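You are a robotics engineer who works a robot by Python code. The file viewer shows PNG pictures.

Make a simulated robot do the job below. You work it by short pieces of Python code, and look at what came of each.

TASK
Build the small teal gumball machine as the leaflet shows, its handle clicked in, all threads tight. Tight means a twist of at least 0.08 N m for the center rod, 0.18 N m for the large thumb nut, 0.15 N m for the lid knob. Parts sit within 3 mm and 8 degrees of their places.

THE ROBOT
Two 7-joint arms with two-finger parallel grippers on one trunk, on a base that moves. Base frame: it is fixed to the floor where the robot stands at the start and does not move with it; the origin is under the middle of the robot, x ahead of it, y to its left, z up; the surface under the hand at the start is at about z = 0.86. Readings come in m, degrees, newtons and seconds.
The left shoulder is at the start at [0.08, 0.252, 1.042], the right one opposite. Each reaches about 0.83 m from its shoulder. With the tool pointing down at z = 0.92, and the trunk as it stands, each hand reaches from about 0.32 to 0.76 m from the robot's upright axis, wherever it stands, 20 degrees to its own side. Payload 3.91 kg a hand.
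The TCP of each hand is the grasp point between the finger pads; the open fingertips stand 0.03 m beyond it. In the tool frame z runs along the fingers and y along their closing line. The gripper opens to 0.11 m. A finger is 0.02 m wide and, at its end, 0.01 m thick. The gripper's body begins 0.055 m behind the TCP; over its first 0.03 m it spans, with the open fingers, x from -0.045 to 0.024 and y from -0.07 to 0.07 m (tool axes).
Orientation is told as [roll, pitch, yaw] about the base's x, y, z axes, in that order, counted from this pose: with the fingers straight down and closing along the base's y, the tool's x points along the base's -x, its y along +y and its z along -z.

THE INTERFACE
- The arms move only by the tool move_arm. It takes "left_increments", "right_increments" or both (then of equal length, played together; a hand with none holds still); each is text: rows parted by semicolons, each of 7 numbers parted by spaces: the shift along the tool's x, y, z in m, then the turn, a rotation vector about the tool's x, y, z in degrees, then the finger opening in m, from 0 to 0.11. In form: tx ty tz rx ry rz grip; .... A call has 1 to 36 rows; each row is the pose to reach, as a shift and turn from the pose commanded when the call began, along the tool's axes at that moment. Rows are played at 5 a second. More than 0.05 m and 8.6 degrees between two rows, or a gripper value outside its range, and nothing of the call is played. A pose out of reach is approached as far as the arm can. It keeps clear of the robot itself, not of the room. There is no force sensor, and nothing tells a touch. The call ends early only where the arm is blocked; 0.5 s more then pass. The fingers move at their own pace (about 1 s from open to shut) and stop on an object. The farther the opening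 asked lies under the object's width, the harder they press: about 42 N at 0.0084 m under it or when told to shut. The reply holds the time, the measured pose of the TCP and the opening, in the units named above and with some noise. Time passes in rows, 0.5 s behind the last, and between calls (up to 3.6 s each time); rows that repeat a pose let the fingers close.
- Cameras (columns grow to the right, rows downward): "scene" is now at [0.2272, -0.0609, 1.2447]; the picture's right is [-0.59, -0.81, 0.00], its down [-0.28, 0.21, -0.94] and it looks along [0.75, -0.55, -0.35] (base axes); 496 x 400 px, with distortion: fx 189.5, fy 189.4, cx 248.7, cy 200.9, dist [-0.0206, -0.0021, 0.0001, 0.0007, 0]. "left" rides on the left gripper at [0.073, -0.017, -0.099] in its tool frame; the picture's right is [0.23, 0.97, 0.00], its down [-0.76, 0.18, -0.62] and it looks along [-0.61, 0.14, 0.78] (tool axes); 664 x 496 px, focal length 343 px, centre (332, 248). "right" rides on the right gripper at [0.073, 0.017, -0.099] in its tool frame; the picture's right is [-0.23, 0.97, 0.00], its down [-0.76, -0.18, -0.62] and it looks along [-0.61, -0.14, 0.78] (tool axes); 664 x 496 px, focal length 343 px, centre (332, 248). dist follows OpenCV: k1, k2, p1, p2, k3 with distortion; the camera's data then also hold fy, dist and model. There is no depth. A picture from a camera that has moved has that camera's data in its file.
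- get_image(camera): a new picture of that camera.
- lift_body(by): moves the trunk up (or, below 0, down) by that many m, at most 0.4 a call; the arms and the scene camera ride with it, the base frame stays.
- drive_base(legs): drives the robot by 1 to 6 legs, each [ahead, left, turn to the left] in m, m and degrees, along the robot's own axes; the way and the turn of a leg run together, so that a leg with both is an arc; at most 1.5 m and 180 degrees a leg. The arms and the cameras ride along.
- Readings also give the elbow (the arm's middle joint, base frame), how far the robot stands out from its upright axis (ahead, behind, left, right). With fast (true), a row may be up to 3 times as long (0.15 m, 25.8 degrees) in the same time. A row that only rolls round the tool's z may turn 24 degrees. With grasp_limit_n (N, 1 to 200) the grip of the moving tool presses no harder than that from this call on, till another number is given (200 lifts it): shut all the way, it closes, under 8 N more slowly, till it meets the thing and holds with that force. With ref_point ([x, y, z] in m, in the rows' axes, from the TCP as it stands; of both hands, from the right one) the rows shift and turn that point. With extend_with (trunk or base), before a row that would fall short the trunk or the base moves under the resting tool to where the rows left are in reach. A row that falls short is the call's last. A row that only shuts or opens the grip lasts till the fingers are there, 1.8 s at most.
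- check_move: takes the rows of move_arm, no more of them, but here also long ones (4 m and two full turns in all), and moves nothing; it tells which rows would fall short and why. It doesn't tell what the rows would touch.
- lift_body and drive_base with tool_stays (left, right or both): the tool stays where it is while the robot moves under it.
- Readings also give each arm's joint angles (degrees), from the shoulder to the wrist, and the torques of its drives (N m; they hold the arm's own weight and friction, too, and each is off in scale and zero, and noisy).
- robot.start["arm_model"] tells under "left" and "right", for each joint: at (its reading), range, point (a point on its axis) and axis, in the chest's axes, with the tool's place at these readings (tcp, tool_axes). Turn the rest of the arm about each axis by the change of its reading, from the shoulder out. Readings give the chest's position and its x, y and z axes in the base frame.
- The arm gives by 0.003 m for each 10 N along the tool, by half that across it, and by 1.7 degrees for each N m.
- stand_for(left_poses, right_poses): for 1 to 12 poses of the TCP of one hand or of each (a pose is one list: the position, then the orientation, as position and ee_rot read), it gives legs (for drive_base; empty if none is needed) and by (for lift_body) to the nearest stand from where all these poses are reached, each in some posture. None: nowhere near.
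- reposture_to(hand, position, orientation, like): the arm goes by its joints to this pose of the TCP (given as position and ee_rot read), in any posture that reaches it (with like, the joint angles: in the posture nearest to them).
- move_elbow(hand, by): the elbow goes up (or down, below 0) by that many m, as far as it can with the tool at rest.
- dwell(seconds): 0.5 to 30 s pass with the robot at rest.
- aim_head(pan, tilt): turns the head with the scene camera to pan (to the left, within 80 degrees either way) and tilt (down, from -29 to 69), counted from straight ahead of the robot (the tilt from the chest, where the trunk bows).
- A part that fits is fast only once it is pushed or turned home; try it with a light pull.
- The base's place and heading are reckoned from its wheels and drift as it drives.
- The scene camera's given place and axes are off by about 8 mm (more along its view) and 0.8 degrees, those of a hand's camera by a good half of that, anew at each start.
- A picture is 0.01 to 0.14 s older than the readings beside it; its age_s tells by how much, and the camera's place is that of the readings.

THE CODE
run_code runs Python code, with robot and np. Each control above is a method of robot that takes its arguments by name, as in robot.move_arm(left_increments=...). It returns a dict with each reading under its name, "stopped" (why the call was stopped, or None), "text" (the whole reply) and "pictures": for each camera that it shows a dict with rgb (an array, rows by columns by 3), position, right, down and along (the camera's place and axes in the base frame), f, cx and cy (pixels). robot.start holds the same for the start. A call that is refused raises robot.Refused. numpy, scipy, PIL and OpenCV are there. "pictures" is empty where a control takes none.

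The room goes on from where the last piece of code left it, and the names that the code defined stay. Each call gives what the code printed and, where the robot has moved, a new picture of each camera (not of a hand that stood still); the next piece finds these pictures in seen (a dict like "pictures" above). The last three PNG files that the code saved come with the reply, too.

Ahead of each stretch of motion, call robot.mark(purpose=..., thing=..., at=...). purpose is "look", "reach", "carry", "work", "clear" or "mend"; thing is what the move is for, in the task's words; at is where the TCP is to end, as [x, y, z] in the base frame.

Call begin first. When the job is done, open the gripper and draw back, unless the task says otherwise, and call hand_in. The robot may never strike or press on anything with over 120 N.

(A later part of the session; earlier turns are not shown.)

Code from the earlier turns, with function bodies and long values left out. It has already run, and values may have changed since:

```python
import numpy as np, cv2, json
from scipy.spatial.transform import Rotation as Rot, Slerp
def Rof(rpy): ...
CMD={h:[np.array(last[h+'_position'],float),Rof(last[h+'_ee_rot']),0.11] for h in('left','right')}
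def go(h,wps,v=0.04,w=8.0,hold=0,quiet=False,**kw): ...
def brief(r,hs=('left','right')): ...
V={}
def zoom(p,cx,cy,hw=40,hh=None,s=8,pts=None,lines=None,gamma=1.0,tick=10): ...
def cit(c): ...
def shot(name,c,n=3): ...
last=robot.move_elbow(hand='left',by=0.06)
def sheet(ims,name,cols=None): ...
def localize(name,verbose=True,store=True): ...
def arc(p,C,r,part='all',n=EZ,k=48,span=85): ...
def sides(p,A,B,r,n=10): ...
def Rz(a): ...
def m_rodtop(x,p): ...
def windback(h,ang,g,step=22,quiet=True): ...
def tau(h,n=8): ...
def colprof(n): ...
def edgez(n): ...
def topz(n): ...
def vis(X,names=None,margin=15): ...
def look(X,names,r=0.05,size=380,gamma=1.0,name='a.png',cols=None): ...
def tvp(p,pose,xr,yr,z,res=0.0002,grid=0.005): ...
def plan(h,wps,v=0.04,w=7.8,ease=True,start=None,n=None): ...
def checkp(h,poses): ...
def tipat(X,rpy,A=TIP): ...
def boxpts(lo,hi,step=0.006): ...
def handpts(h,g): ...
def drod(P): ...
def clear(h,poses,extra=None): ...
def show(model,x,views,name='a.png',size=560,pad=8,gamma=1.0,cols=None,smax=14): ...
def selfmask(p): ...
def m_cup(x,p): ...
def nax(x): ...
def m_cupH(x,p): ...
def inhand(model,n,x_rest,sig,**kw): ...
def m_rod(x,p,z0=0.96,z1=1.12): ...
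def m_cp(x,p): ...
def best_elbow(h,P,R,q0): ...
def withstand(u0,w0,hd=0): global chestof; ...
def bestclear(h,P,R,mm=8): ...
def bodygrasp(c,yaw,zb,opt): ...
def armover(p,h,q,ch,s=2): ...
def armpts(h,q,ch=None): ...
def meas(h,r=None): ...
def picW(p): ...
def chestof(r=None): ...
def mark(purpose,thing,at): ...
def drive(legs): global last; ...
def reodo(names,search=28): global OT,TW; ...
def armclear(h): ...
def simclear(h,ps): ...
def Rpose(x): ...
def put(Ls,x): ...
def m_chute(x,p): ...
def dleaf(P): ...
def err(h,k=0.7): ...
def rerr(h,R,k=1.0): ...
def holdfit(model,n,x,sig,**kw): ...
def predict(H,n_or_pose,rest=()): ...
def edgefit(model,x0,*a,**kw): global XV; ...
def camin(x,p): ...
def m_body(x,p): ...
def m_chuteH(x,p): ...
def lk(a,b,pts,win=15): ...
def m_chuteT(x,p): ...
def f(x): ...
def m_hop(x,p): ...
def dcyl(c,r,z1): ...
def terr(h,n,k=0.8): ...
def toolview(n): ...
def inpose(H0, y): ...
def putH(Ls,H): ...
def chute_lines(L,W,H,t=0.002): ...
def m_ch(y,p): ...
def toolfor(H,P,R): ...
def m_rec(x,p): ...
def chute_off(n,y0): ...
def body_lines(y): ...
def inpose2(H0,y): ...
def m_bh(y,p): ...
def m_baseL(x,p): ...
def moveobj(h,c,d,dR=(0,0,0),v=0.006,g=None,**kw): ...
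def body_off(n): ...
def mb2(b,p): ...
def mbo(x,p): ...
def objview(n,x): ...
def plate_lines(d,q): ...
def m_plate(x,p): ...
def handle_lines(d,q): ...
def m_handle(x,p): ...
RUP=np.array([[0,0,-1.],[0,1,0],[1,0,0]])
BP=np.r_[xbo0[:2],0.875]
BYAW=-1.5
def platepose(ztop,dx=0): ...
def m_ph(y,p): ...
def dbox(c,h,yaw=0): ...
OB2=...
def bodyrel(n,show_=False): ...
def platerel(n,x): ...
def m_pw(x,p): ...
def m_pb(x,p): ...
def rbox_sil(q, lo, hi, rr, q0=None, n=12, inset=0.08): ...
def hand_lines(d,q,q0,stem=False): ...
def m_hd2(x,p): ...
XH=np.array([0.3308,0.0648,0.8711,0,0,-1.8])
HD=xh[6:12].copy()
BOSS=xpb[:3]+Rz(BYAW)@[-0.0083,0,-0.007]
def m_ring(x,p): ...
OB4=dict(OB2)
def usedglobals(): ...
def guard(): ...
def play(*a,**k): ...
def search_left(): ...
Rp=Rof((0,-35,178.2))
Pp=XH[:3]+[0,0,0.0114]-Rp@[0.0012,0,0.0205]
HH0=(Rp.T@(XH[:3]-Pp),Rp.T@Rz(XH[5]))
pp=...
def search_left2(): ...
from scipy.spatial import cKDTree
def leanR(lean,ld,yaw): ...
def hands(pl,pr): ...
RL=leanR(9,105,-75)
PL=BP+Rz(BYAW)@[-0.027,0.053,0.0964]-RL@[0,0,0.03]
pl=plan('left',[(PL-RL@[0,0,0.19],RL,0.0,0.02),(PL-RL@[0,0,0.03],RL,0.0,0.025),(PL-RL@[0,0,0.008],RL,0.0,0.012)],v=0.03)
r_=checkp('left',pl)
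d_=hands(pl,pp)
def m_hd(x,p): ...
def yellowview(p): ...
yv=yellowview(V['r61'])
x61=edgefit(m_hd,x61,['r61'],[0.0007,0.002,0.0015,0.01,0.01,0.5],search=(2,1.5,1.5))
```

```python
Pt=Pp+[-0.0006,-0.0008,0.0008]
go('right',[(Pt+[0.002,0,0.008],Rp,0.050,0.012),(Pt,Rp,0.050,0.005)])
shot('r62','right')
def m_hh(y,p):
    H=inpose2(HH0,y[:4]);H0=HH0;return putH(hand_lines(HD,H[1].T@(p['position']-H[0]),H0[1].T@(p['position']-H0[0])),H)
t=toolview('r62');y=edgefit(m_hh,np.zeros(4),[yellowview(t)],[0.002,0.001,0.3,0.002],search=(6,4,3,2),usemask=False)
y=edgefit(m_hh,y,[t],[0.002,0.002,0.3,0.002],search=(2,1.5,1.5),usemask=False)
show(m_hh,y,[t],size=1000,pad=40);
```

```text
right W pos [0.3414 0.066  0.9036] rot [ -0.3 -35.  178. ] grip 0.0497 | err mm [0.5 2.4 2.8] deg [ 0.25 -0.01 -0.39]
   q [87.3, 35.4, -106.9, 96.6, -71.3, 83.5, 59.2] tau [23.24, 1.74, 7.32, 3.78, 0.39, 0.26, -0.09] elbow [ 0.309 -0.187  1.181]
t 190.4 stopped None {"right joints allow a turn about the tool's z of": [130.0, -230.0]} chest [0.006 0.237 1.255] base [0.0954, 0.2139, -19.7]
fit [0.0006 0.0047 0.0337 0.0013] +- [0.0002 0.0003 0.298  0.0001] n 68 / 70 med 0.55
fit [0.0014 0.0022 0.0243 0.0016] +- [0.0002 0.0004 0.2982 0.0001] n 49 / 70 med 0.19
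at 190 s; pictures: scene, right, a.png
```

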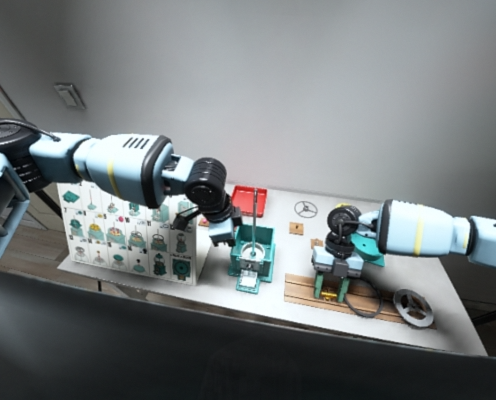

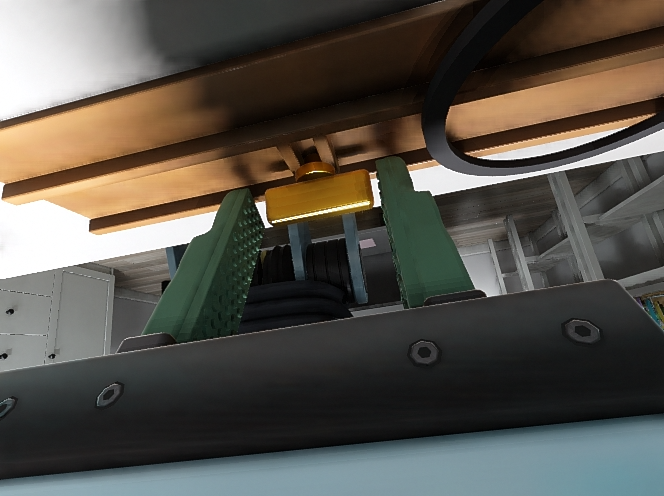

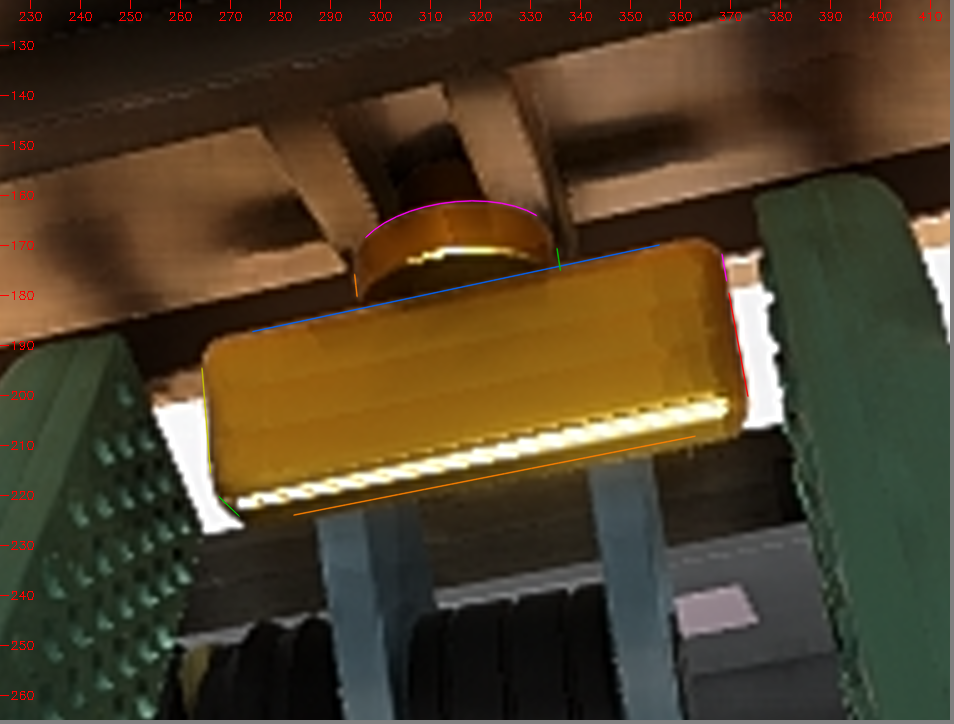

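```python
p,R,g=CMD['right'];p2=p+R@[0.0009,0.0013,0.0016]
play(right=[((p+p2)/2,R,0.048),(p2,R,0.046),(p2,R,0.046),(p2,R,0.0)],grasp_limit_n=60)
shot('r63','right');t=toolview('r63')
y=edgefit(m_hh,np.zeros(4),[yellowview(t)],[0.002,0.001,0.3,0.002],search=(6,4,3,2),usemask=False)
y=edgefit(m_hh,y,[t],[0.002,0.002,2,0.002],search=(2,1.5,1.5),usemask=False)
show(m_hh,y,[t],size=1000,pad=40);
```

```text
right W pos [0.3406 0.0638 0.8995] rot [ -0.4 -35.  178.2] grip 0.0405 | err mm [-0.2  1.4  0.5] deg [ 0.33 -0.01 -0.25]
   q [87.0, 35.6, -107.0, 96.6, -71.5, 83.4, 59.0] tau [23.53, 0.13, 6.53, 3.46, 0.4, 0.4, -0.03] elbow [ 0.308 -0.186  1.181]
t 191.8 stopped None {"right joints allow a turn about the tool's z of": [130.0, -230.0]} chest [0.006 0.237 1.255] base [0.0954, 0.2139, -19.7]
fit [-0.001   0.0035  0.0307 -0.0006] +- [0.0002 0.0003 0.2976 0.0001] n 69 / 70 med 0.41
fit [-0.0006  0.0023 -0.5622 -0.0005] +- [0.0003 0.0004 1.5673 0.0001] n 51 / 70 med 0.22
at 192 s; pictures: scene, right, a.png
```

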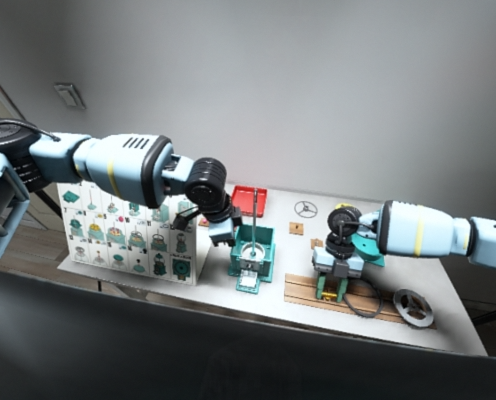

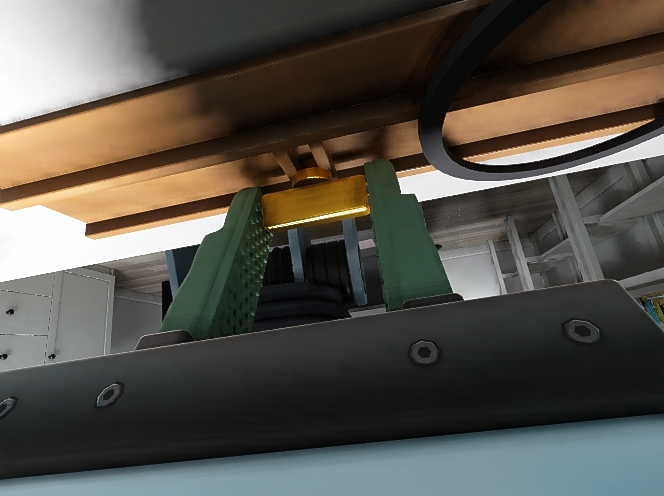

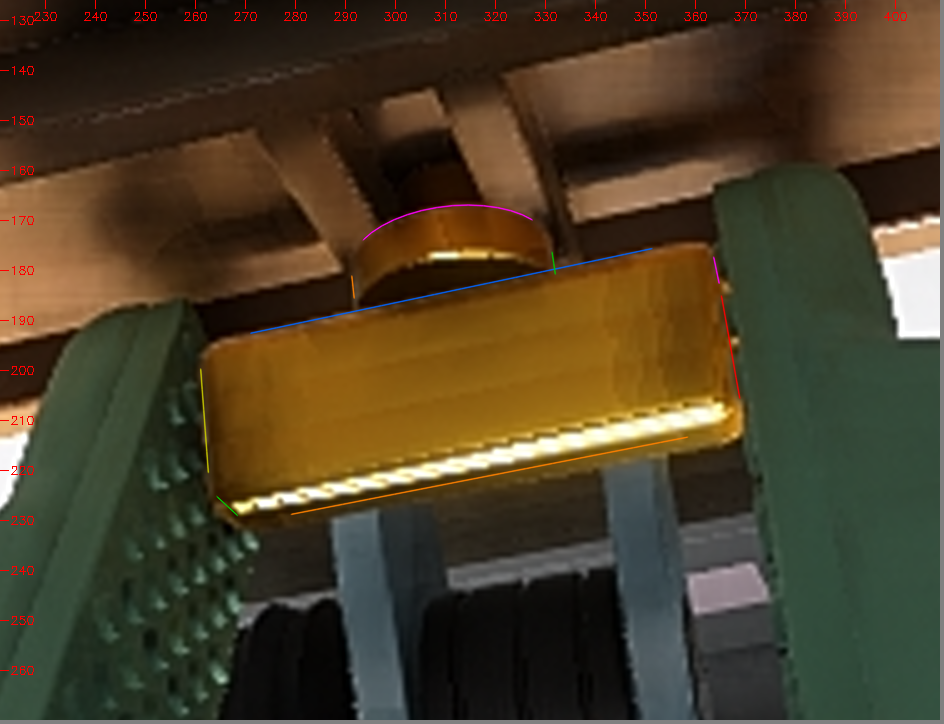

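```python
HH=inpose2(HH0,[-0.0004,0.0015,0,0])
def hpose(gap):return toolfor(HH,BOSS+Rz(BYAW)@[-gap,0,0],Rz(BYAW)@RUP)
P1,R1=hpose(0.016);p,R,g=CMD['right']
pp=plan('right',[(p+[0,0,0.012],None,None,0.006),(p+[-0.003,0.003,0.04],None,None,0.025),((0.31,0.17,0.985),(0,15,178.4),None),(P1+[-0.008,-0.012,0.005],R1,None),(P1,R1,None,0.008)],v=0.035,w=7.5)
OB4['chute']=dbox((0.345,0.283,0.89),(0.025,0.027,0.022))
clear('right',[(a,b,0.041) for a,b,c in pp],OB4);r_=checkp('right',pp)
pl=[tuple(CMD['left'])]*(len(pp)-8)+plan('left',[(CMD['left'][0]+[0,0,-0.008]+RL@[0,0,0.0062],None,None)],v=0.002,ease=False)
d_=hands(pl,[(a,b,0.041) for a,b,c in pp]);print(len(pl),len(pp))
if d_>0.015 and 'every row' in r_['text']:
    mark('carry','handle',hpose(0)[0])
    play(right=pp[:6],quiet=True);print(last['right_grip_width']);shot('r64','right',1)
    if last['right_grip_width']>0.038:
        play(left=pl[6:],right=pp[6:])
        shot('r65','right');shot('l65','left');localize('r65',store=False);localize('l65',store=False)
        sheet([zoom(V['r64'],315,185,70,60,6),zoom(V['r65'],315,165,70,80,6)],'a.png')
```

```text
right clearances {'table-finger': (0.0115, 0), 'body-finger': (0.02, 18), 'base-finger': (0.0292, 18), 'gasket-finger': (0.0089, 0), 'boss-finger': (0.0184, 17), 'chute-finger': (0.0122, 18)}
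right 19 rows: every row is in reach
hand to hand 0.047 11
19 19
0.0405
left W pos [0.3863 0.3397 1.0026] rot [ -0.3  -9.4 -75. ] grip 0.0 | err mm [ 1.3 -0.   7.8] deg [-0.46  0.18 -0.07]
   q [103.3, 36.0, -105.4, 118.9, 85.0, -67.6, 8.2] tau [9.45, -0.35, 2.5, 0.3, -0.17, 0.14, -0.05] elbow [0.314 0.662 1.26 ]
right W pos [0.299  0.2857 0.9521] rot [ -0.5  54.9 177.9] grip 0.0405 | err mm [-0.   1.5  2.5] deg [ 0.29  0.09 -0.21]
   q [94.4, -15.3, -124.4, 119.2, -144.0, 109.8, 144.8] tau [16.91, -2.32, 6.55, 4.14, -0.36, 0.91, -0.01] elbow [0.34  0.096 1.206]
t 196.4 stopped None {"left joints allow a turn about the tool's z of": [180.0, -160.0], "right joints allow a turn about the tool's z of": [30.0, -10.0]} chest [0.006 0.237 1.254] base [0.0954, 0.2139, -19.7]
r65 n 6 in 4 med 0.55 true tcp [0.2979 0.2853 0.9526] -read mm [-1.1 -0.3  0.5] deg [-0.02 -0.01  0.1 ] sd [0.4 0.5 0.3]
l65 n 18 in 10 med 0.89 true tcp [0.3864 0.3401 1.002 ] -read mm [ 0.1  0.5 -0.6] deg [-0.04  0.    0.09] sd [0.5 0.4 0.5]
at 196 s; pictures: scene, right, left, a.png
```

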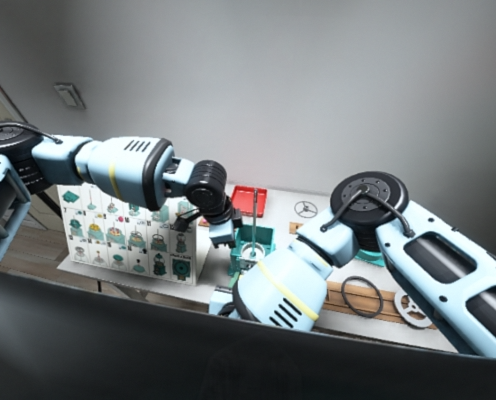

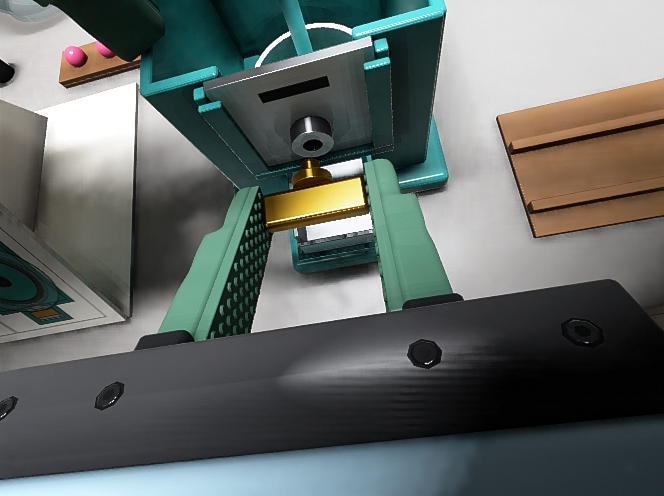

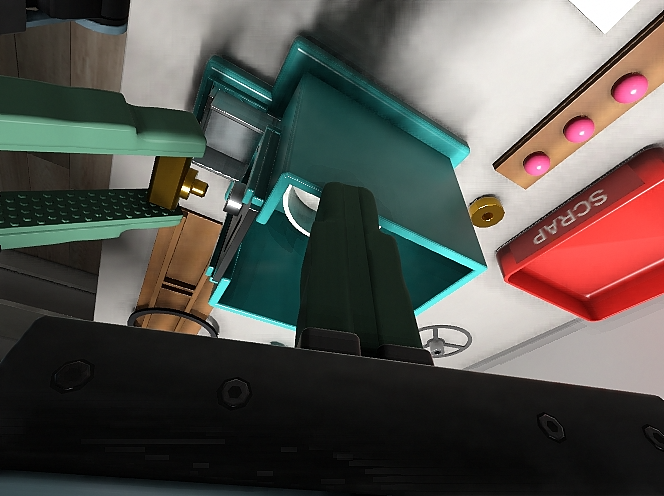

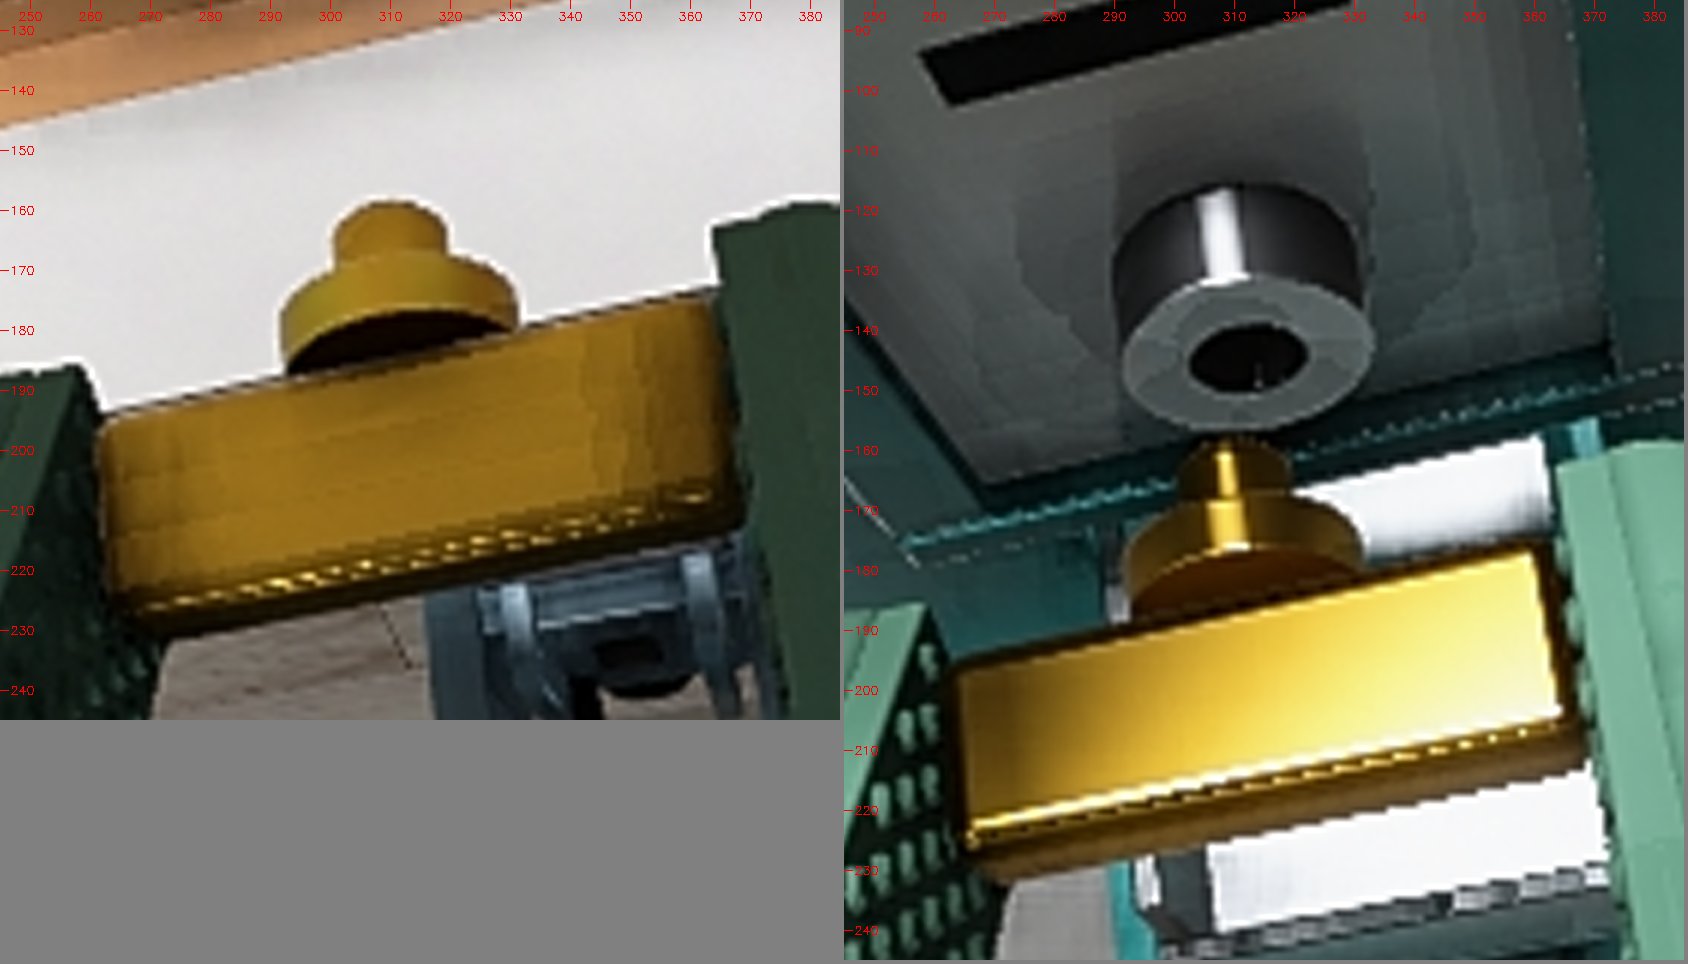

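```python
AXH=Rz(BYAW)@[-1,0,0]   # outward axis
def m_fit(x,p):
    # x: boss face(3), handle-minus-boss in body axes(3), left view shift(3), boss R, bore R, stem R, stem length, hub R
    sh=x[6:9] if p['cam']=='left' else 0;B=x[:3]+sh;Hc=B+Rz(BYAW)@x[3:6];Rb,rb,rs,ls,rh=x[9:14];o=[]
    o+=sides(p,B-AXH*0.001,B-AXH*0.0045,Rb,6)
    if p['cam']=='right':
        o+=[arc(p,B,Rb,(-100,100) if GAP<0.013 else 'all',n=AXH,k=36),arc(p,B-AXH*0.0083,Rb,'near',n=AXH,span=70,k=36)]
        if GAP>0.0085:o+=[arc(p,B,rb,(-80,80) if GAP<0.013 else 'all',n=AXH,k=24)]
        o+=[arc(p,Hc,rh,'near',n=AXH,span=80,k=36)]
    else:
        o+=[arc(p,B,Rb,'near',n=AXH,span=75,k=36)]+sides(p,Hc+AXH*0.0008,Hc+AXH*0.003,rh,4)
    if GAP>0.006:o+=sides(p,Hc-AXH*0.002,Hc-AXH*(ls-0.001),rs,6)
    if GAP>0.0085:o+=[arc(p,Hc-AXH*ls,rs,'near' if p['cam']=='right' else 'far',n=AXH,span=65,k=24)]
    return o
GAP=0.016
Pt_,Rt_=V['r65']['ttool'];Hw=Pt_+Rt_@HH[0];print('handle - boss',Rz(-BYAW)@(Hw-BOSS),Rot.from_matrix(Rt_@HH[1]@(Rz(BYAW)@RUP).T).as_rotvec(degrees=True))
xf0=np.r_[BOSS,Rz(-BYAW)@(Hw-BOSS),0,0,0,0.0089,0.0041,0.0039,0.0062,0.008]
show(m_fit,xf0,['r65','l65'],size=900,pad=14);
```

```text
handle - boss [-0.0172  0.0011  0.003 ] [ 0.2662  0.0831 -0.1043]
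at 196 s; pictures: a.png
```

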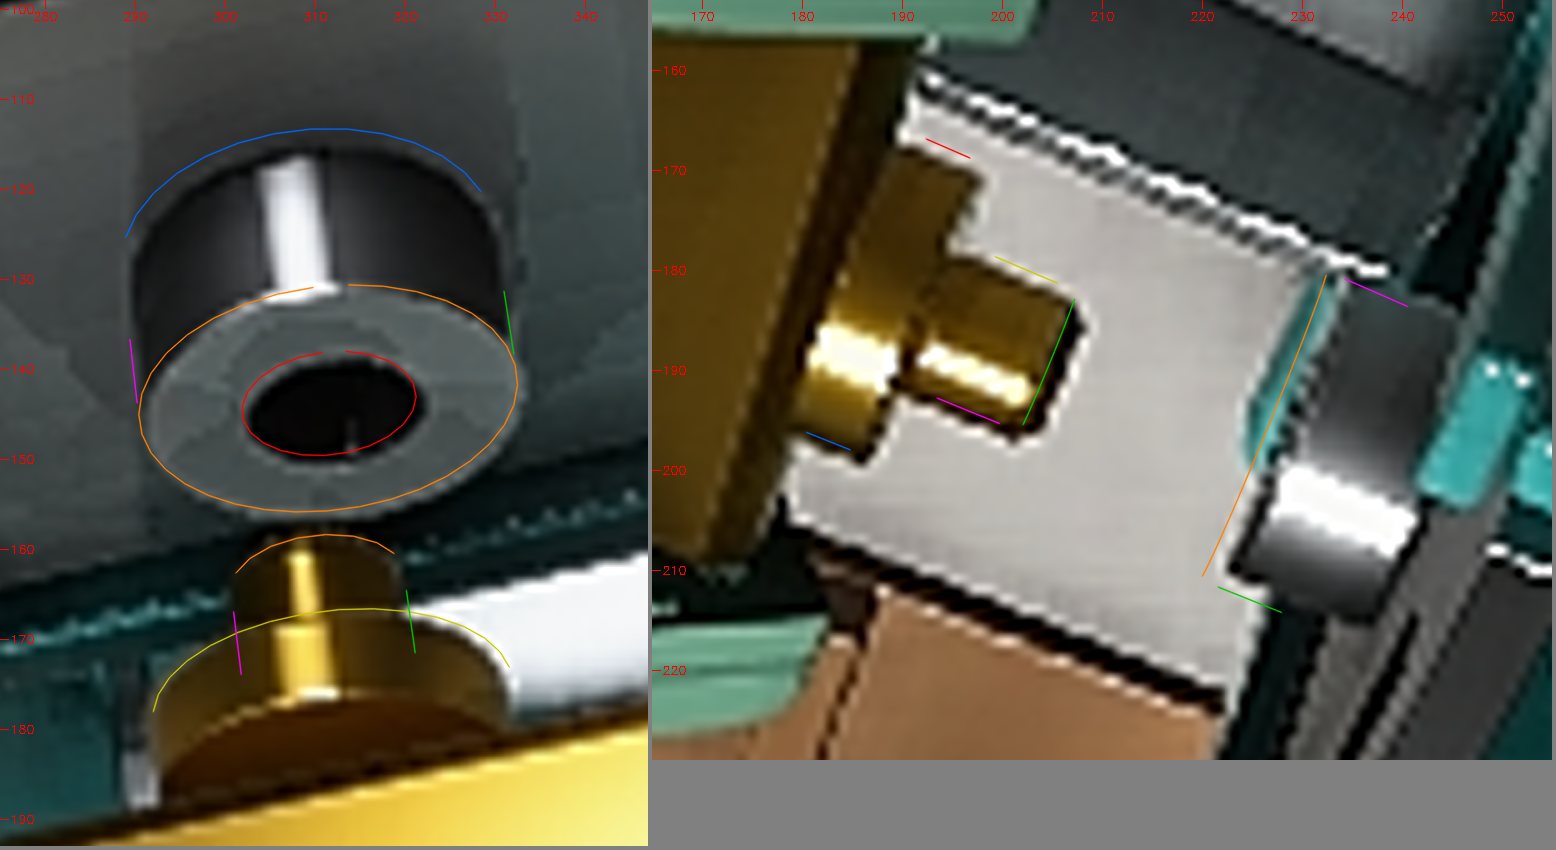

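```python
BH=0.0073
def m_fit(x,p):
    sh=x[6:9] if p['cam']=='left' else 0;B=x[:3]+sh;Hc=B+Rz(BYAW)@x[3:6];Rb,rb,rs,ls,rh=x[9:14];o=[]
    o+=sides(p,B-AXH*0.001,B-AXH*0.0045,Rb,6)
    if p['cam']=='right':
        o+=[arc(p,B,Rb,(-100,100) if GAP<0.013 else 'all',n=AXH,k=36)]
        if GAP>0.0085:o+=[arc(p,B,rb,(-80,80) if GAP<0.013 else 'all',n=AXH,k=24)]
        o+=[arc(p,Hc,rh,(35,85),n=AXH,k=48),arc(p,Hc,rh,(-85,-35),n=AXH,k=48)]
    else:
        o+=[arc(p,B,Rb,'near',n=AXH,span=75,k=36),arc(p,Hc,rh,'near',n=AXH,span=75,k=36)]+sides(p,Hc+AXH*0.0008,Hc+AXH*0.003,rh,4)
    if GAP>0.006:o+=sides(p,Hc-AXH*(0.0035 if p['cam']=='right' else 0.001),Hc-AXH*(ls-0.001),rs,6)
    if GAP>0.0085:o+=[arc(p,Hc-AXH*ls,rs,'near' if p['cam']=='right' else 'far',n=AXH,span=65,k=24)]
    return o
xf0=np.r_[BOSS+[0.0,-0.0003,-0.0003],-0.0178,0.0014,0.003,0.0008,0,0,0.0089,0.0042,0.0039,0.007,0.008]
xf=edgefit(m_fit,xf0,['r65','l65'],[0.001]*3+[0.002]*3+[0.001]*3+[0.0003,0.0003,0.0003,0.001,0.0003],search=(2.5,2,1.5,1.5),usemask=False)
show(m_fit,xf,['r65','l65'],size=900,pad=14);
```

```text
fit [ 0.3449  0.2829  0.9368 -0.0177  0.0013  0.0051  0.001   0.0003 -0.0002  0.009   0.0041  0.0039  0.0067  0.0079] +- [0.0004 0.0001 0.0006 0.0001 0.0001 0.0002 0.0004 0.0007 0.0007 0.0001 0.0001 0.0001 0.0001 0.0001] n 160 / 172 med 0.18
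at 196 s; pictures: a.png
```

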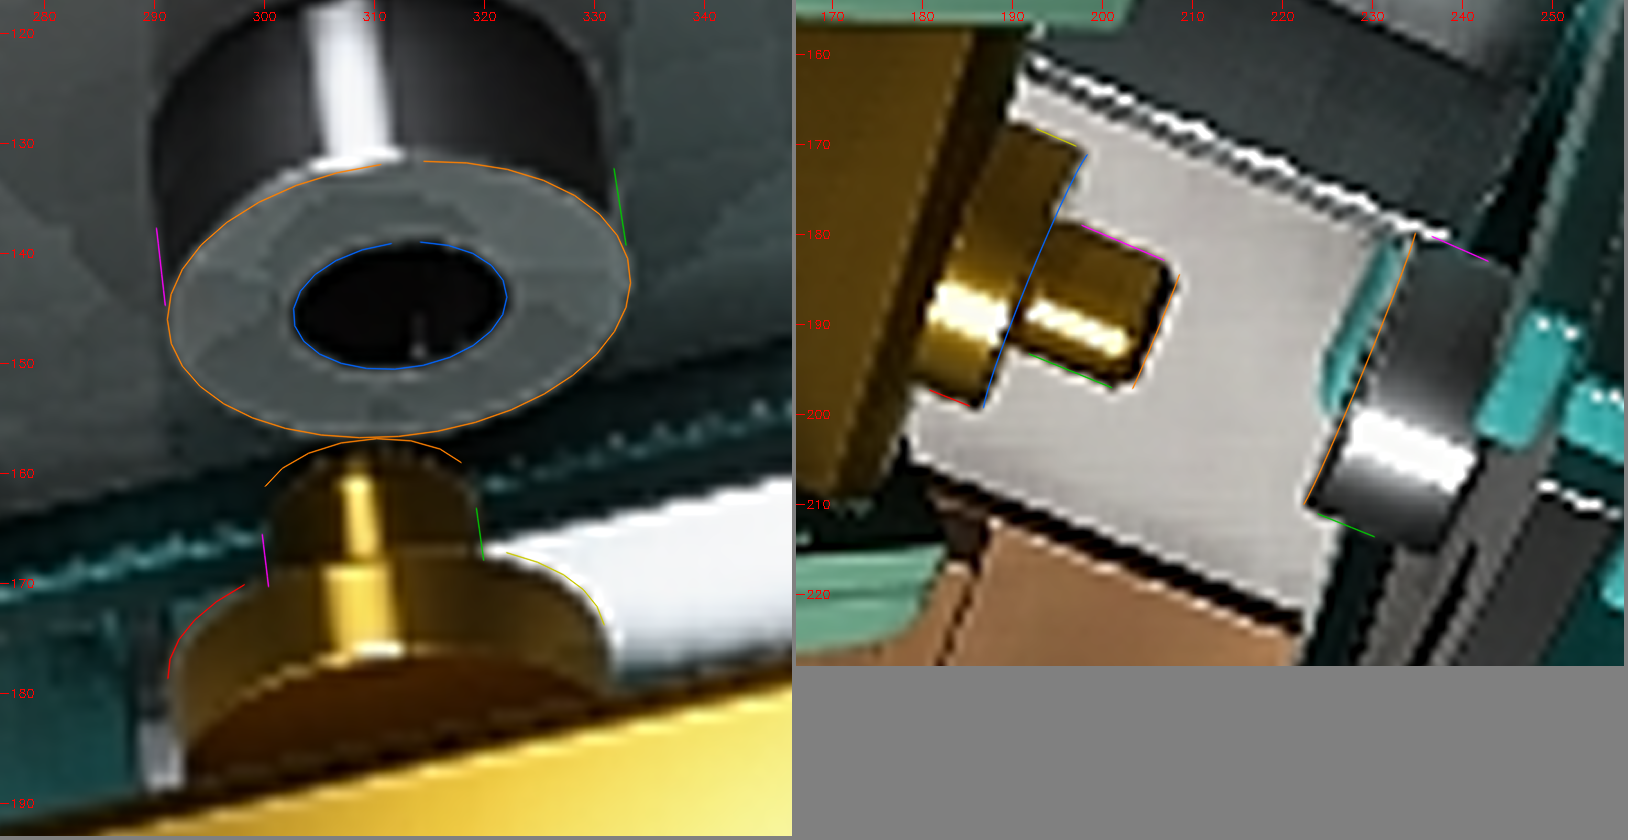

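```python
p,R,g=CMD['right'];d=Rz(BYAW)@[0.0088,-0.0011,-0.004]
go('right',[(p+d*[0.5,0.9,0.9],None,None,0.003),(p+d,None,None,0.002)])
def hcheck(k,guess,gap):
    global GAP,xf
    GAP=gap;shot('r%d'%k,'right');shot('l%d'%k,'left');localize('r%d'%k,store=False);localize('l%d'%k,store=False,verbose=False)
    x=xf.copy();x[3:6]=guess;x[9:14]=[0.009,0.0041,0.0038,0.0065,0.0079]
    x=edgefit(m_fit,x,['r%d'%k,'l%d'%k],[0.001]*3+[0.002]*3+[0.001]*3+[0.0001]*5,search=(3,2.5,2,1.5,1.5),usemask=False)
    ims=show(m_fit,x,['r%d'%k,'l%d'%k],size=800,pad=14,name=None)+show(lambda x,p:[np.vstack(m_fit(x,p))[[i]] for i in range(len(np.vstack(m_fit(x,p))))],x,['r%d'%k,'l%d'%k],size=800,pad=14,name=None)
    sheet(ims,'a.png',2);print('handle - boss mm',(x[3:6]*1e3).round(1));return x
xf2=hcheck(66,[-0.0088,0,0.0005],0.0088)
```

```text
right W pos [0.3075 0.2843 0.9476] rot [ -0.4  54.9 177.9] grip 0.0405 | err mm [-0.3  1.4  2. ] deg [ 0.23  0.09 -0.29]
   q [94.7, -14.5, -125.0, 118.3, -144.7, 108.2, 144.2] tau [18.77, -1.33, 6.59, 3.91, -0.52, 0.78, -0.06] elbow [0.344 0.091 1.205]
t 197.9 stopped None {"right joints allow a turn about the tool's z of": [40.0, -10.0]} chest [0.006 0.237 1.254] base [0.0954, 0.2139, -19.7]
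r66 n 6 in 5 med 0.52 true tcp [0.3071 0.2843 0.9486] -read mm [-0.4 -0.   1. ] deg [-0.01 -0.03  0.13] sd [0.4 0.5 0.3]
fit [ 0.3451  0.283   0.9367 -0.0087  0.0003  0.001   0.0008  0.0004  0.0002  0.0089  0.0041  0.0039  0.0065  0.0079] +- [0.0004 0.0001 0.0006 0.0001 0.0001 0.0002 0.0004 0.0007 0.0007 0.0001 0.0001 0.0001 0.0001 0.0001] n 135 / 144 med 0.2
handle - boss mm [-8.7  0.3  1. ]
at 198 s; pictures: scene, right, a.png
```

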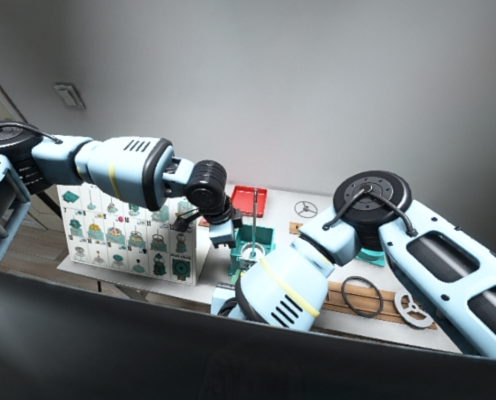

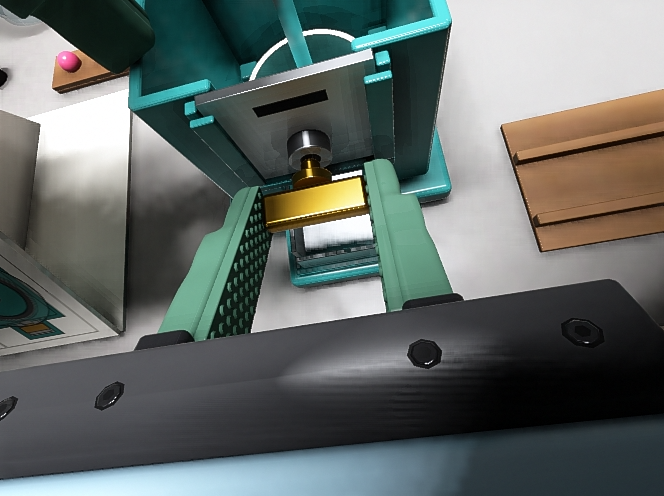

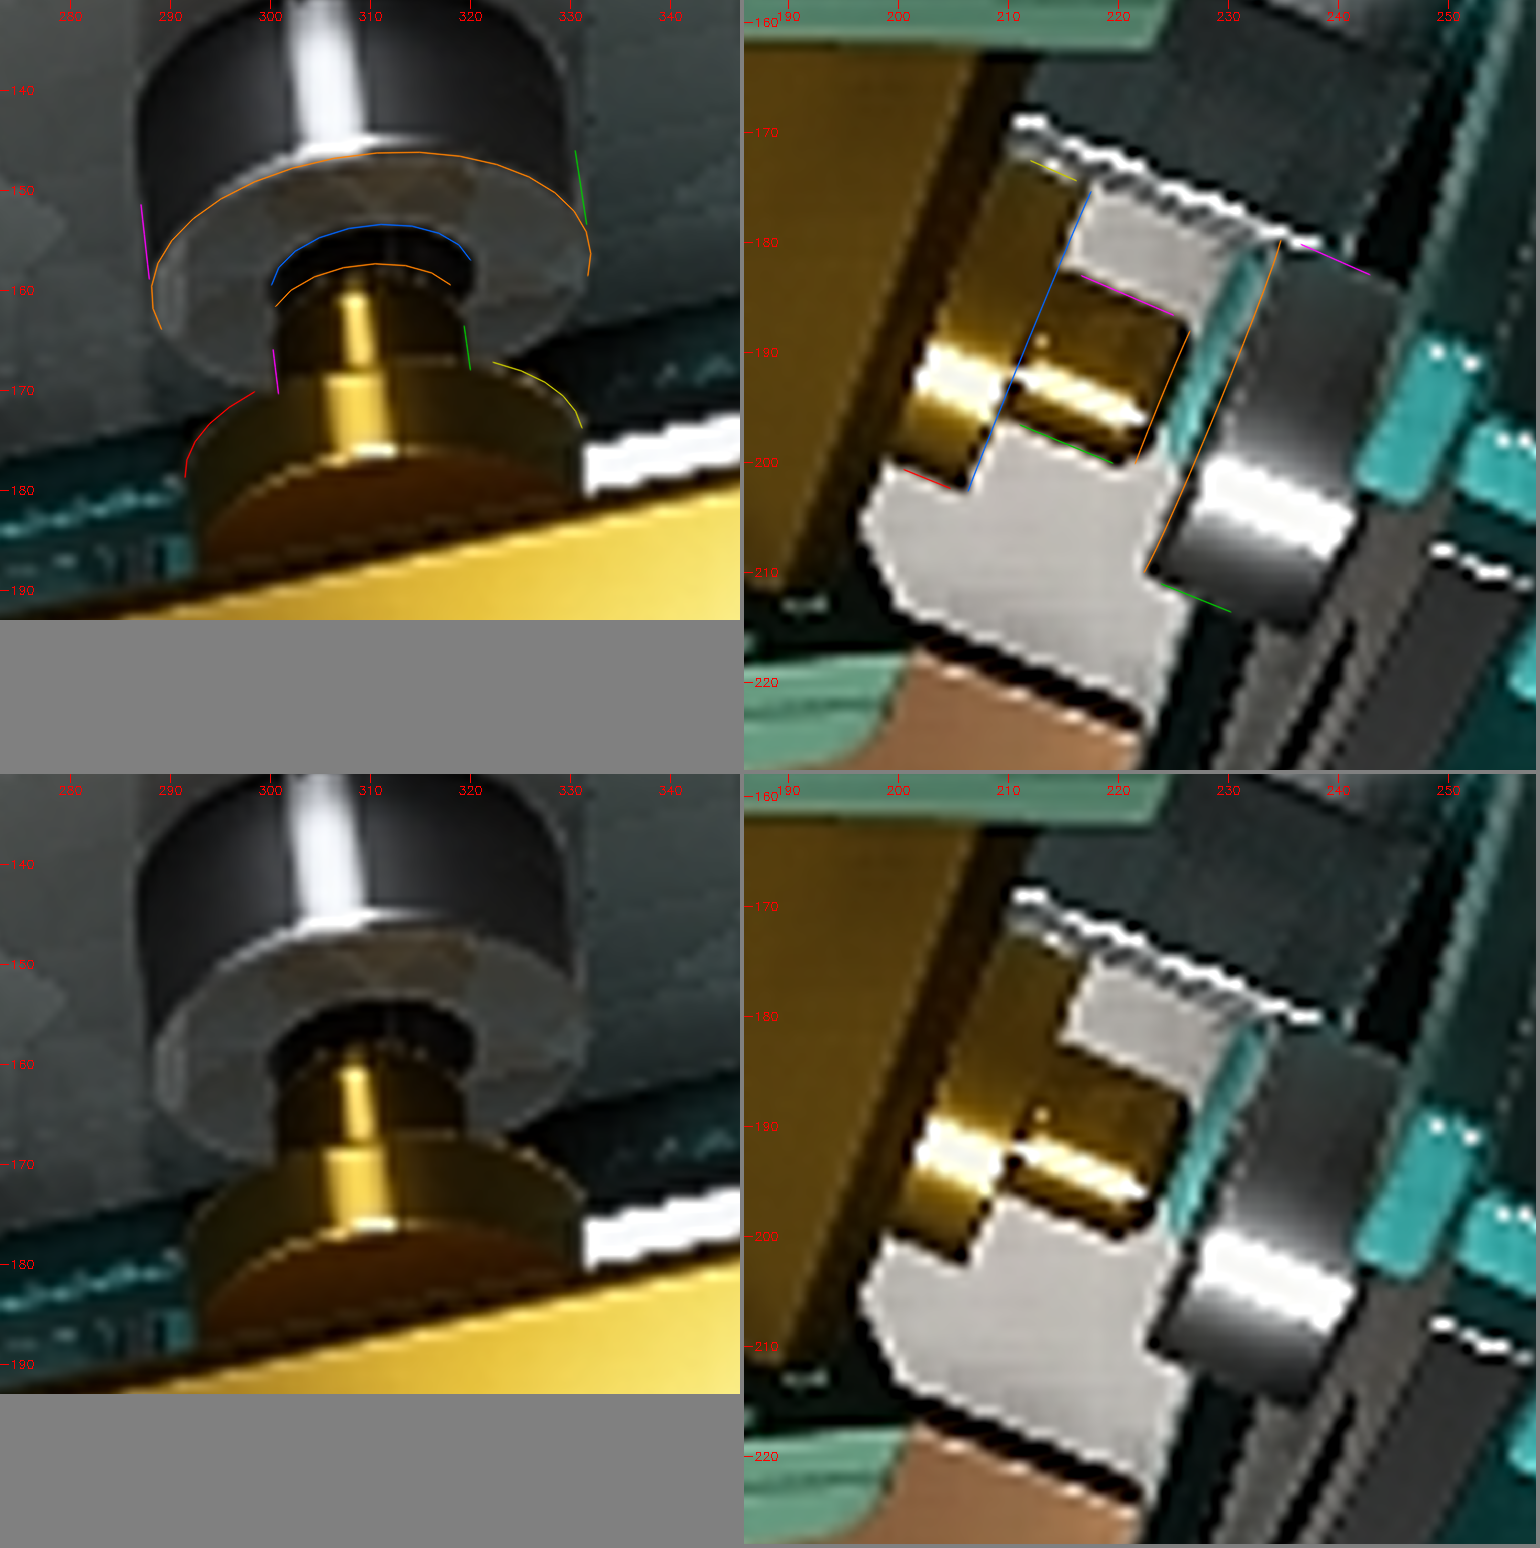

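```python
p,R,g=CMD['right'];d=Rz(BYAW)@[0.0055,-0.0003,-0.0009]
go('right',[(p+d*[0.2,1,1],None,None,0.001),(p+d,None,None,0.0015)])
xf3=hcheck(67,[-0.0035,0,0.0],0.0035)
```

```text
right W pos [0.315  0.2827 0.9472] rot [ -0.3  55.  177.8] grip 0.0405 | err mm [1.7 0.3 2.5] deg [ 0.17 -0.01 -0.47]
   q [95.2, -14.3, -125.7, 117.6, -144.8, 106.7, 144.2] tau [18.54, -0.91, 5.85, 3.59, -0.45, 0.75, -0.07] elbow [0.343 0.088 1.211]
t 199.4 stopped None {"right joints allow a turn about the tool's z of": [40.0, -20.0]} chest [0.004 0.238 1.254] base [0.0954, 0.2139, -19.7]
r67 n 3 in 1 med 2.15 true tcp [0.3149 0.2835 0.9469] -read mm [-0.   0.8 -0.3] deg [ 0.06  0.01 -0.02] sd [0.5 0.5 0.5]
fit [ 0.3461  0.2824  0.9368 -0.0027  0.0002 -0.0001 -0.0002  0.0009 -0.0003  0.0089  0.0041  0.0038  0.0065  0.0079] +- [0.0004 0.0001 0.0006 0.0001 0.0001 0.0002 0.0004 0.0007 0.0007 0.0001 0.0001 0.0001 0.0001 0.0001] n 83 / 94 med 0.37
handle - boss mm [-2.7  0.2 -0.1]
at 199 s; pictures: scene, right, a.png
```

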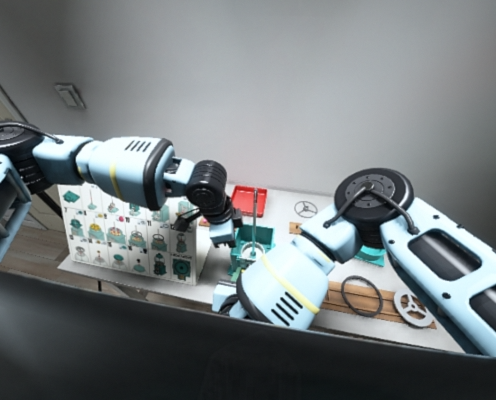

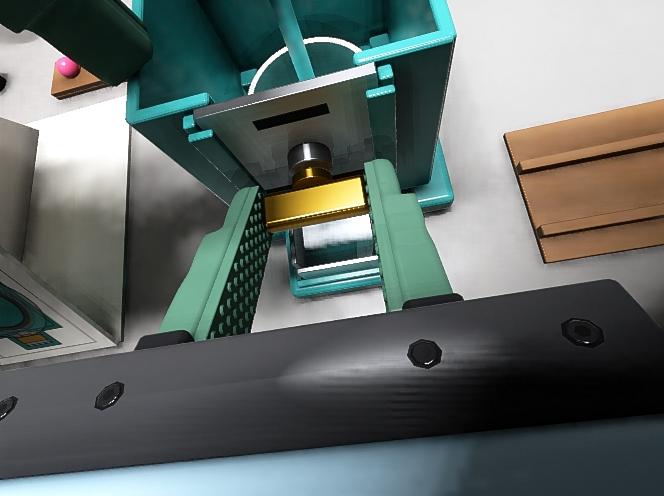

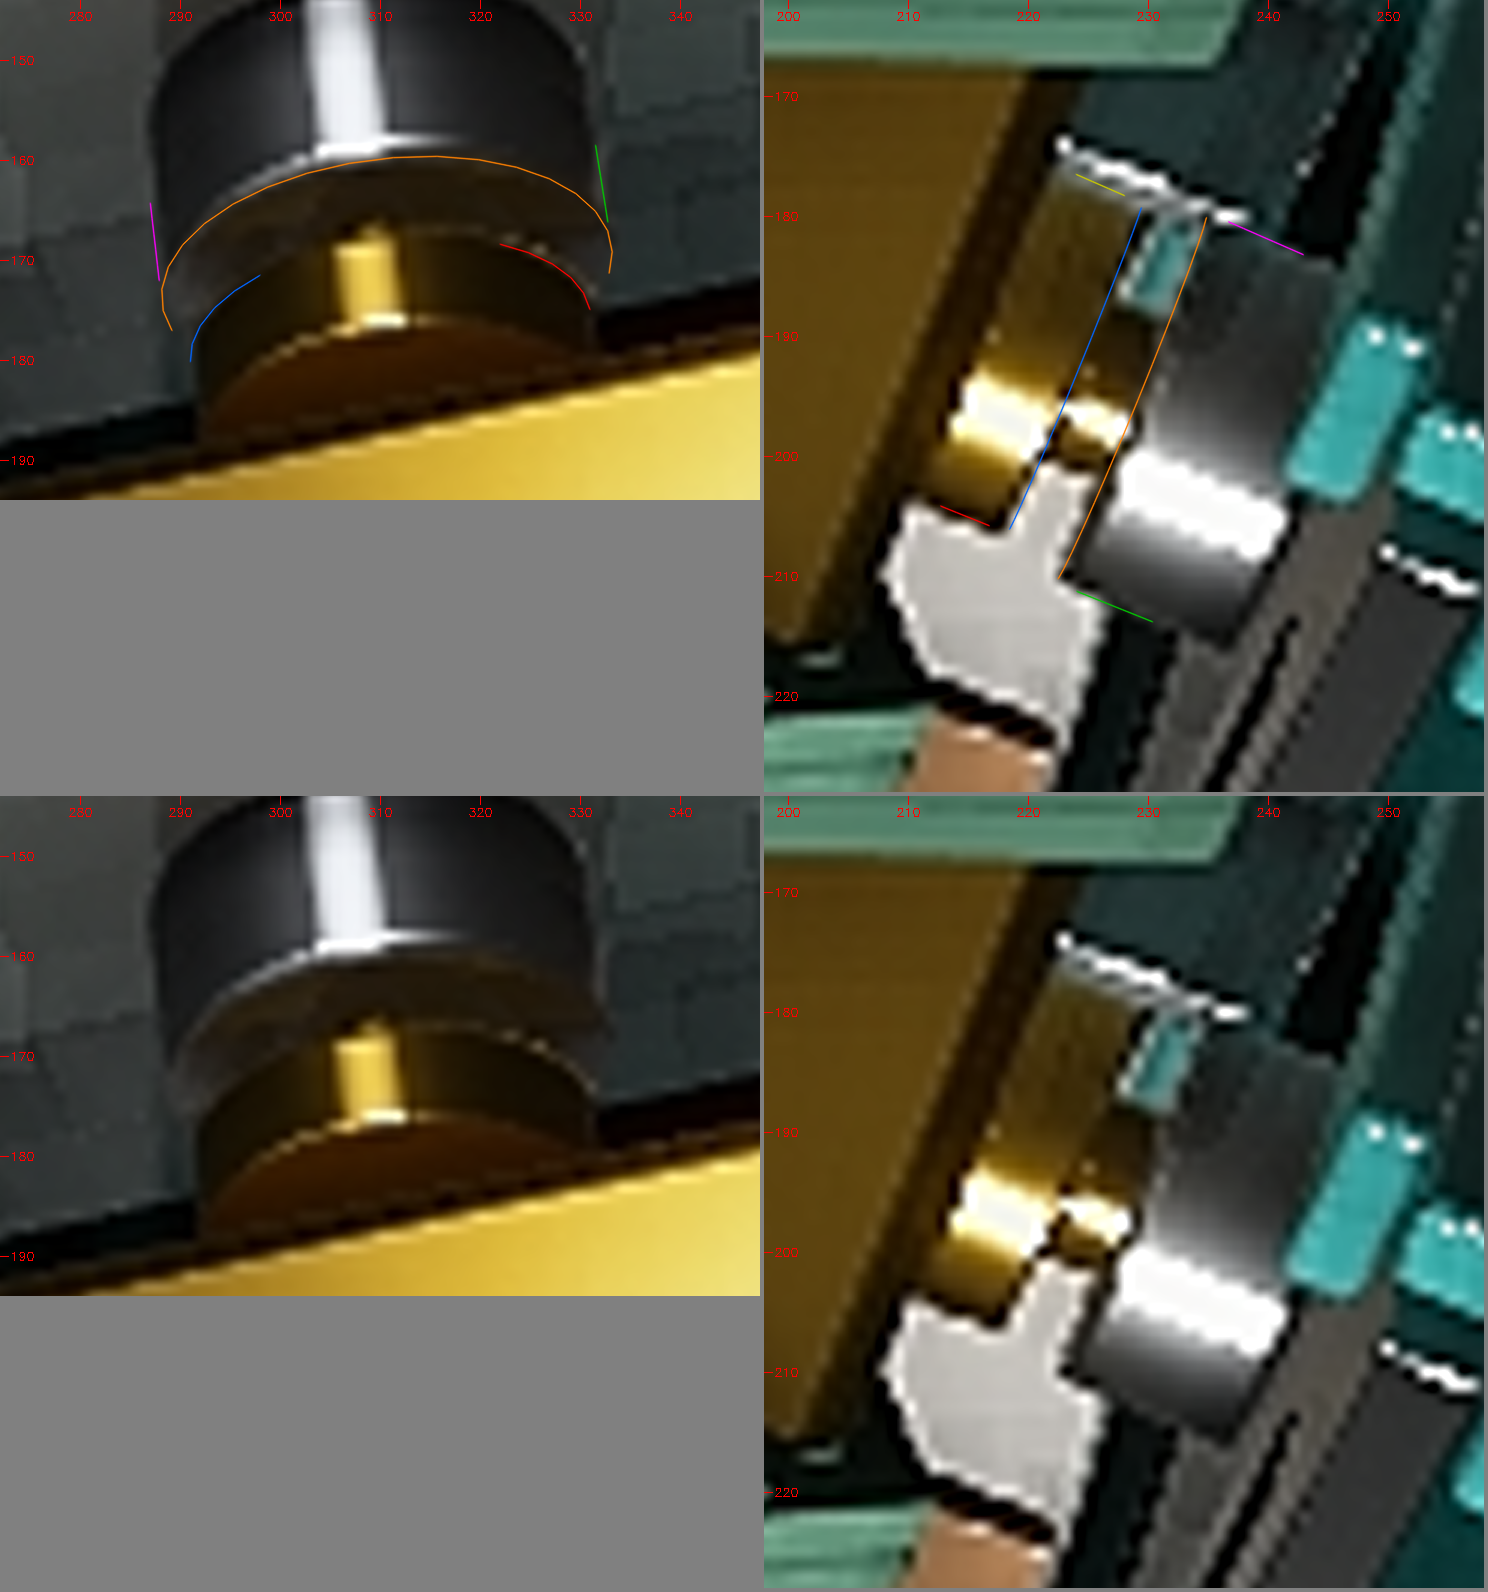

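```python
mark('work','handle',hpose(0)[0])
PH0=CMD['right'][0].copy()
p,R,g=CMD['right']
go('right',[(p+Rz(BYAW)@[0.003,0,0],None,None,0.0015),(p+Rz(BYAW)@[0.0068,0,-0.001],None,None,0.0013)])
xf4=hcheck(68,[-0.0005,0,0.0],0.001);brief(last,('left',))
```

```text
right W pos [0.3162 0.2854 0.9477] rot [ -0.5  55.  178.2] grip 0.0405 | err mm [-3.9  3.2  4. ] deg [ 0.29 -0.01  0.09]
   q [95.3, -14.0, -125.7, 117.3, -145.0, 106.1, 143.8] tau [19.95, 0.48, 5.87, 1.03, -0.9, 1.2, -0.17] elbow [0.339 0.086 1.211]
t 201.0 stopped None {"right joints allow a turn about the tool's z of": [50.0, -20.0]} chest [0.004 0.237 1.255] base [0.0954, 0.214, -19.7]
r68 n 5 in 4 med 0.37 true tcp [0.3161 0.2843 0.9478] -read mm [-0.1 -1.1  0.1] deg [-0.06 -0.05  0.03] sd [0.3 0.4 0.3]
fit [ 0.3447  0.284   0.9364  0.0006 -0.     -0.0001  0.0011  0.0002  0.0002  0.0089  0.0041  0.0038  0.0065  0.0079] +- [0.0004 0.0001 0.0006 0.0001 0.0001 0.0002 0.0004 0.0007 0.0007 0.0001 0.0001 0.0001 0.0001 0.0001] n 75 / 94 med 0.25
handle - boss mm [ 0.6 -0.  -0.1]
left W pos [0.3861 0.3397 1.0026] rot [  0.   -9.3 -75.1] grip 0.0 | err mm [1.2 0.  7.8] deg [-0.29 -0.08 -0.12]
   q [103.1, 35.9, -105.6, 118.7, 84.8, -67.4, 8.1] tau [9.49, -0.59, 3.0, 0.62, 0.05, 0.16, -0.02] elbow [0.312 0.66  1.259]
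t 201.0 stopped None {"right joints allow a turn about the tool's z of": [50.0, -20.0]} chest [0.004 0.237 1.255] base [0.0954, 0.214, -19.7]
at 201 s; pictures: scene, a.png
```

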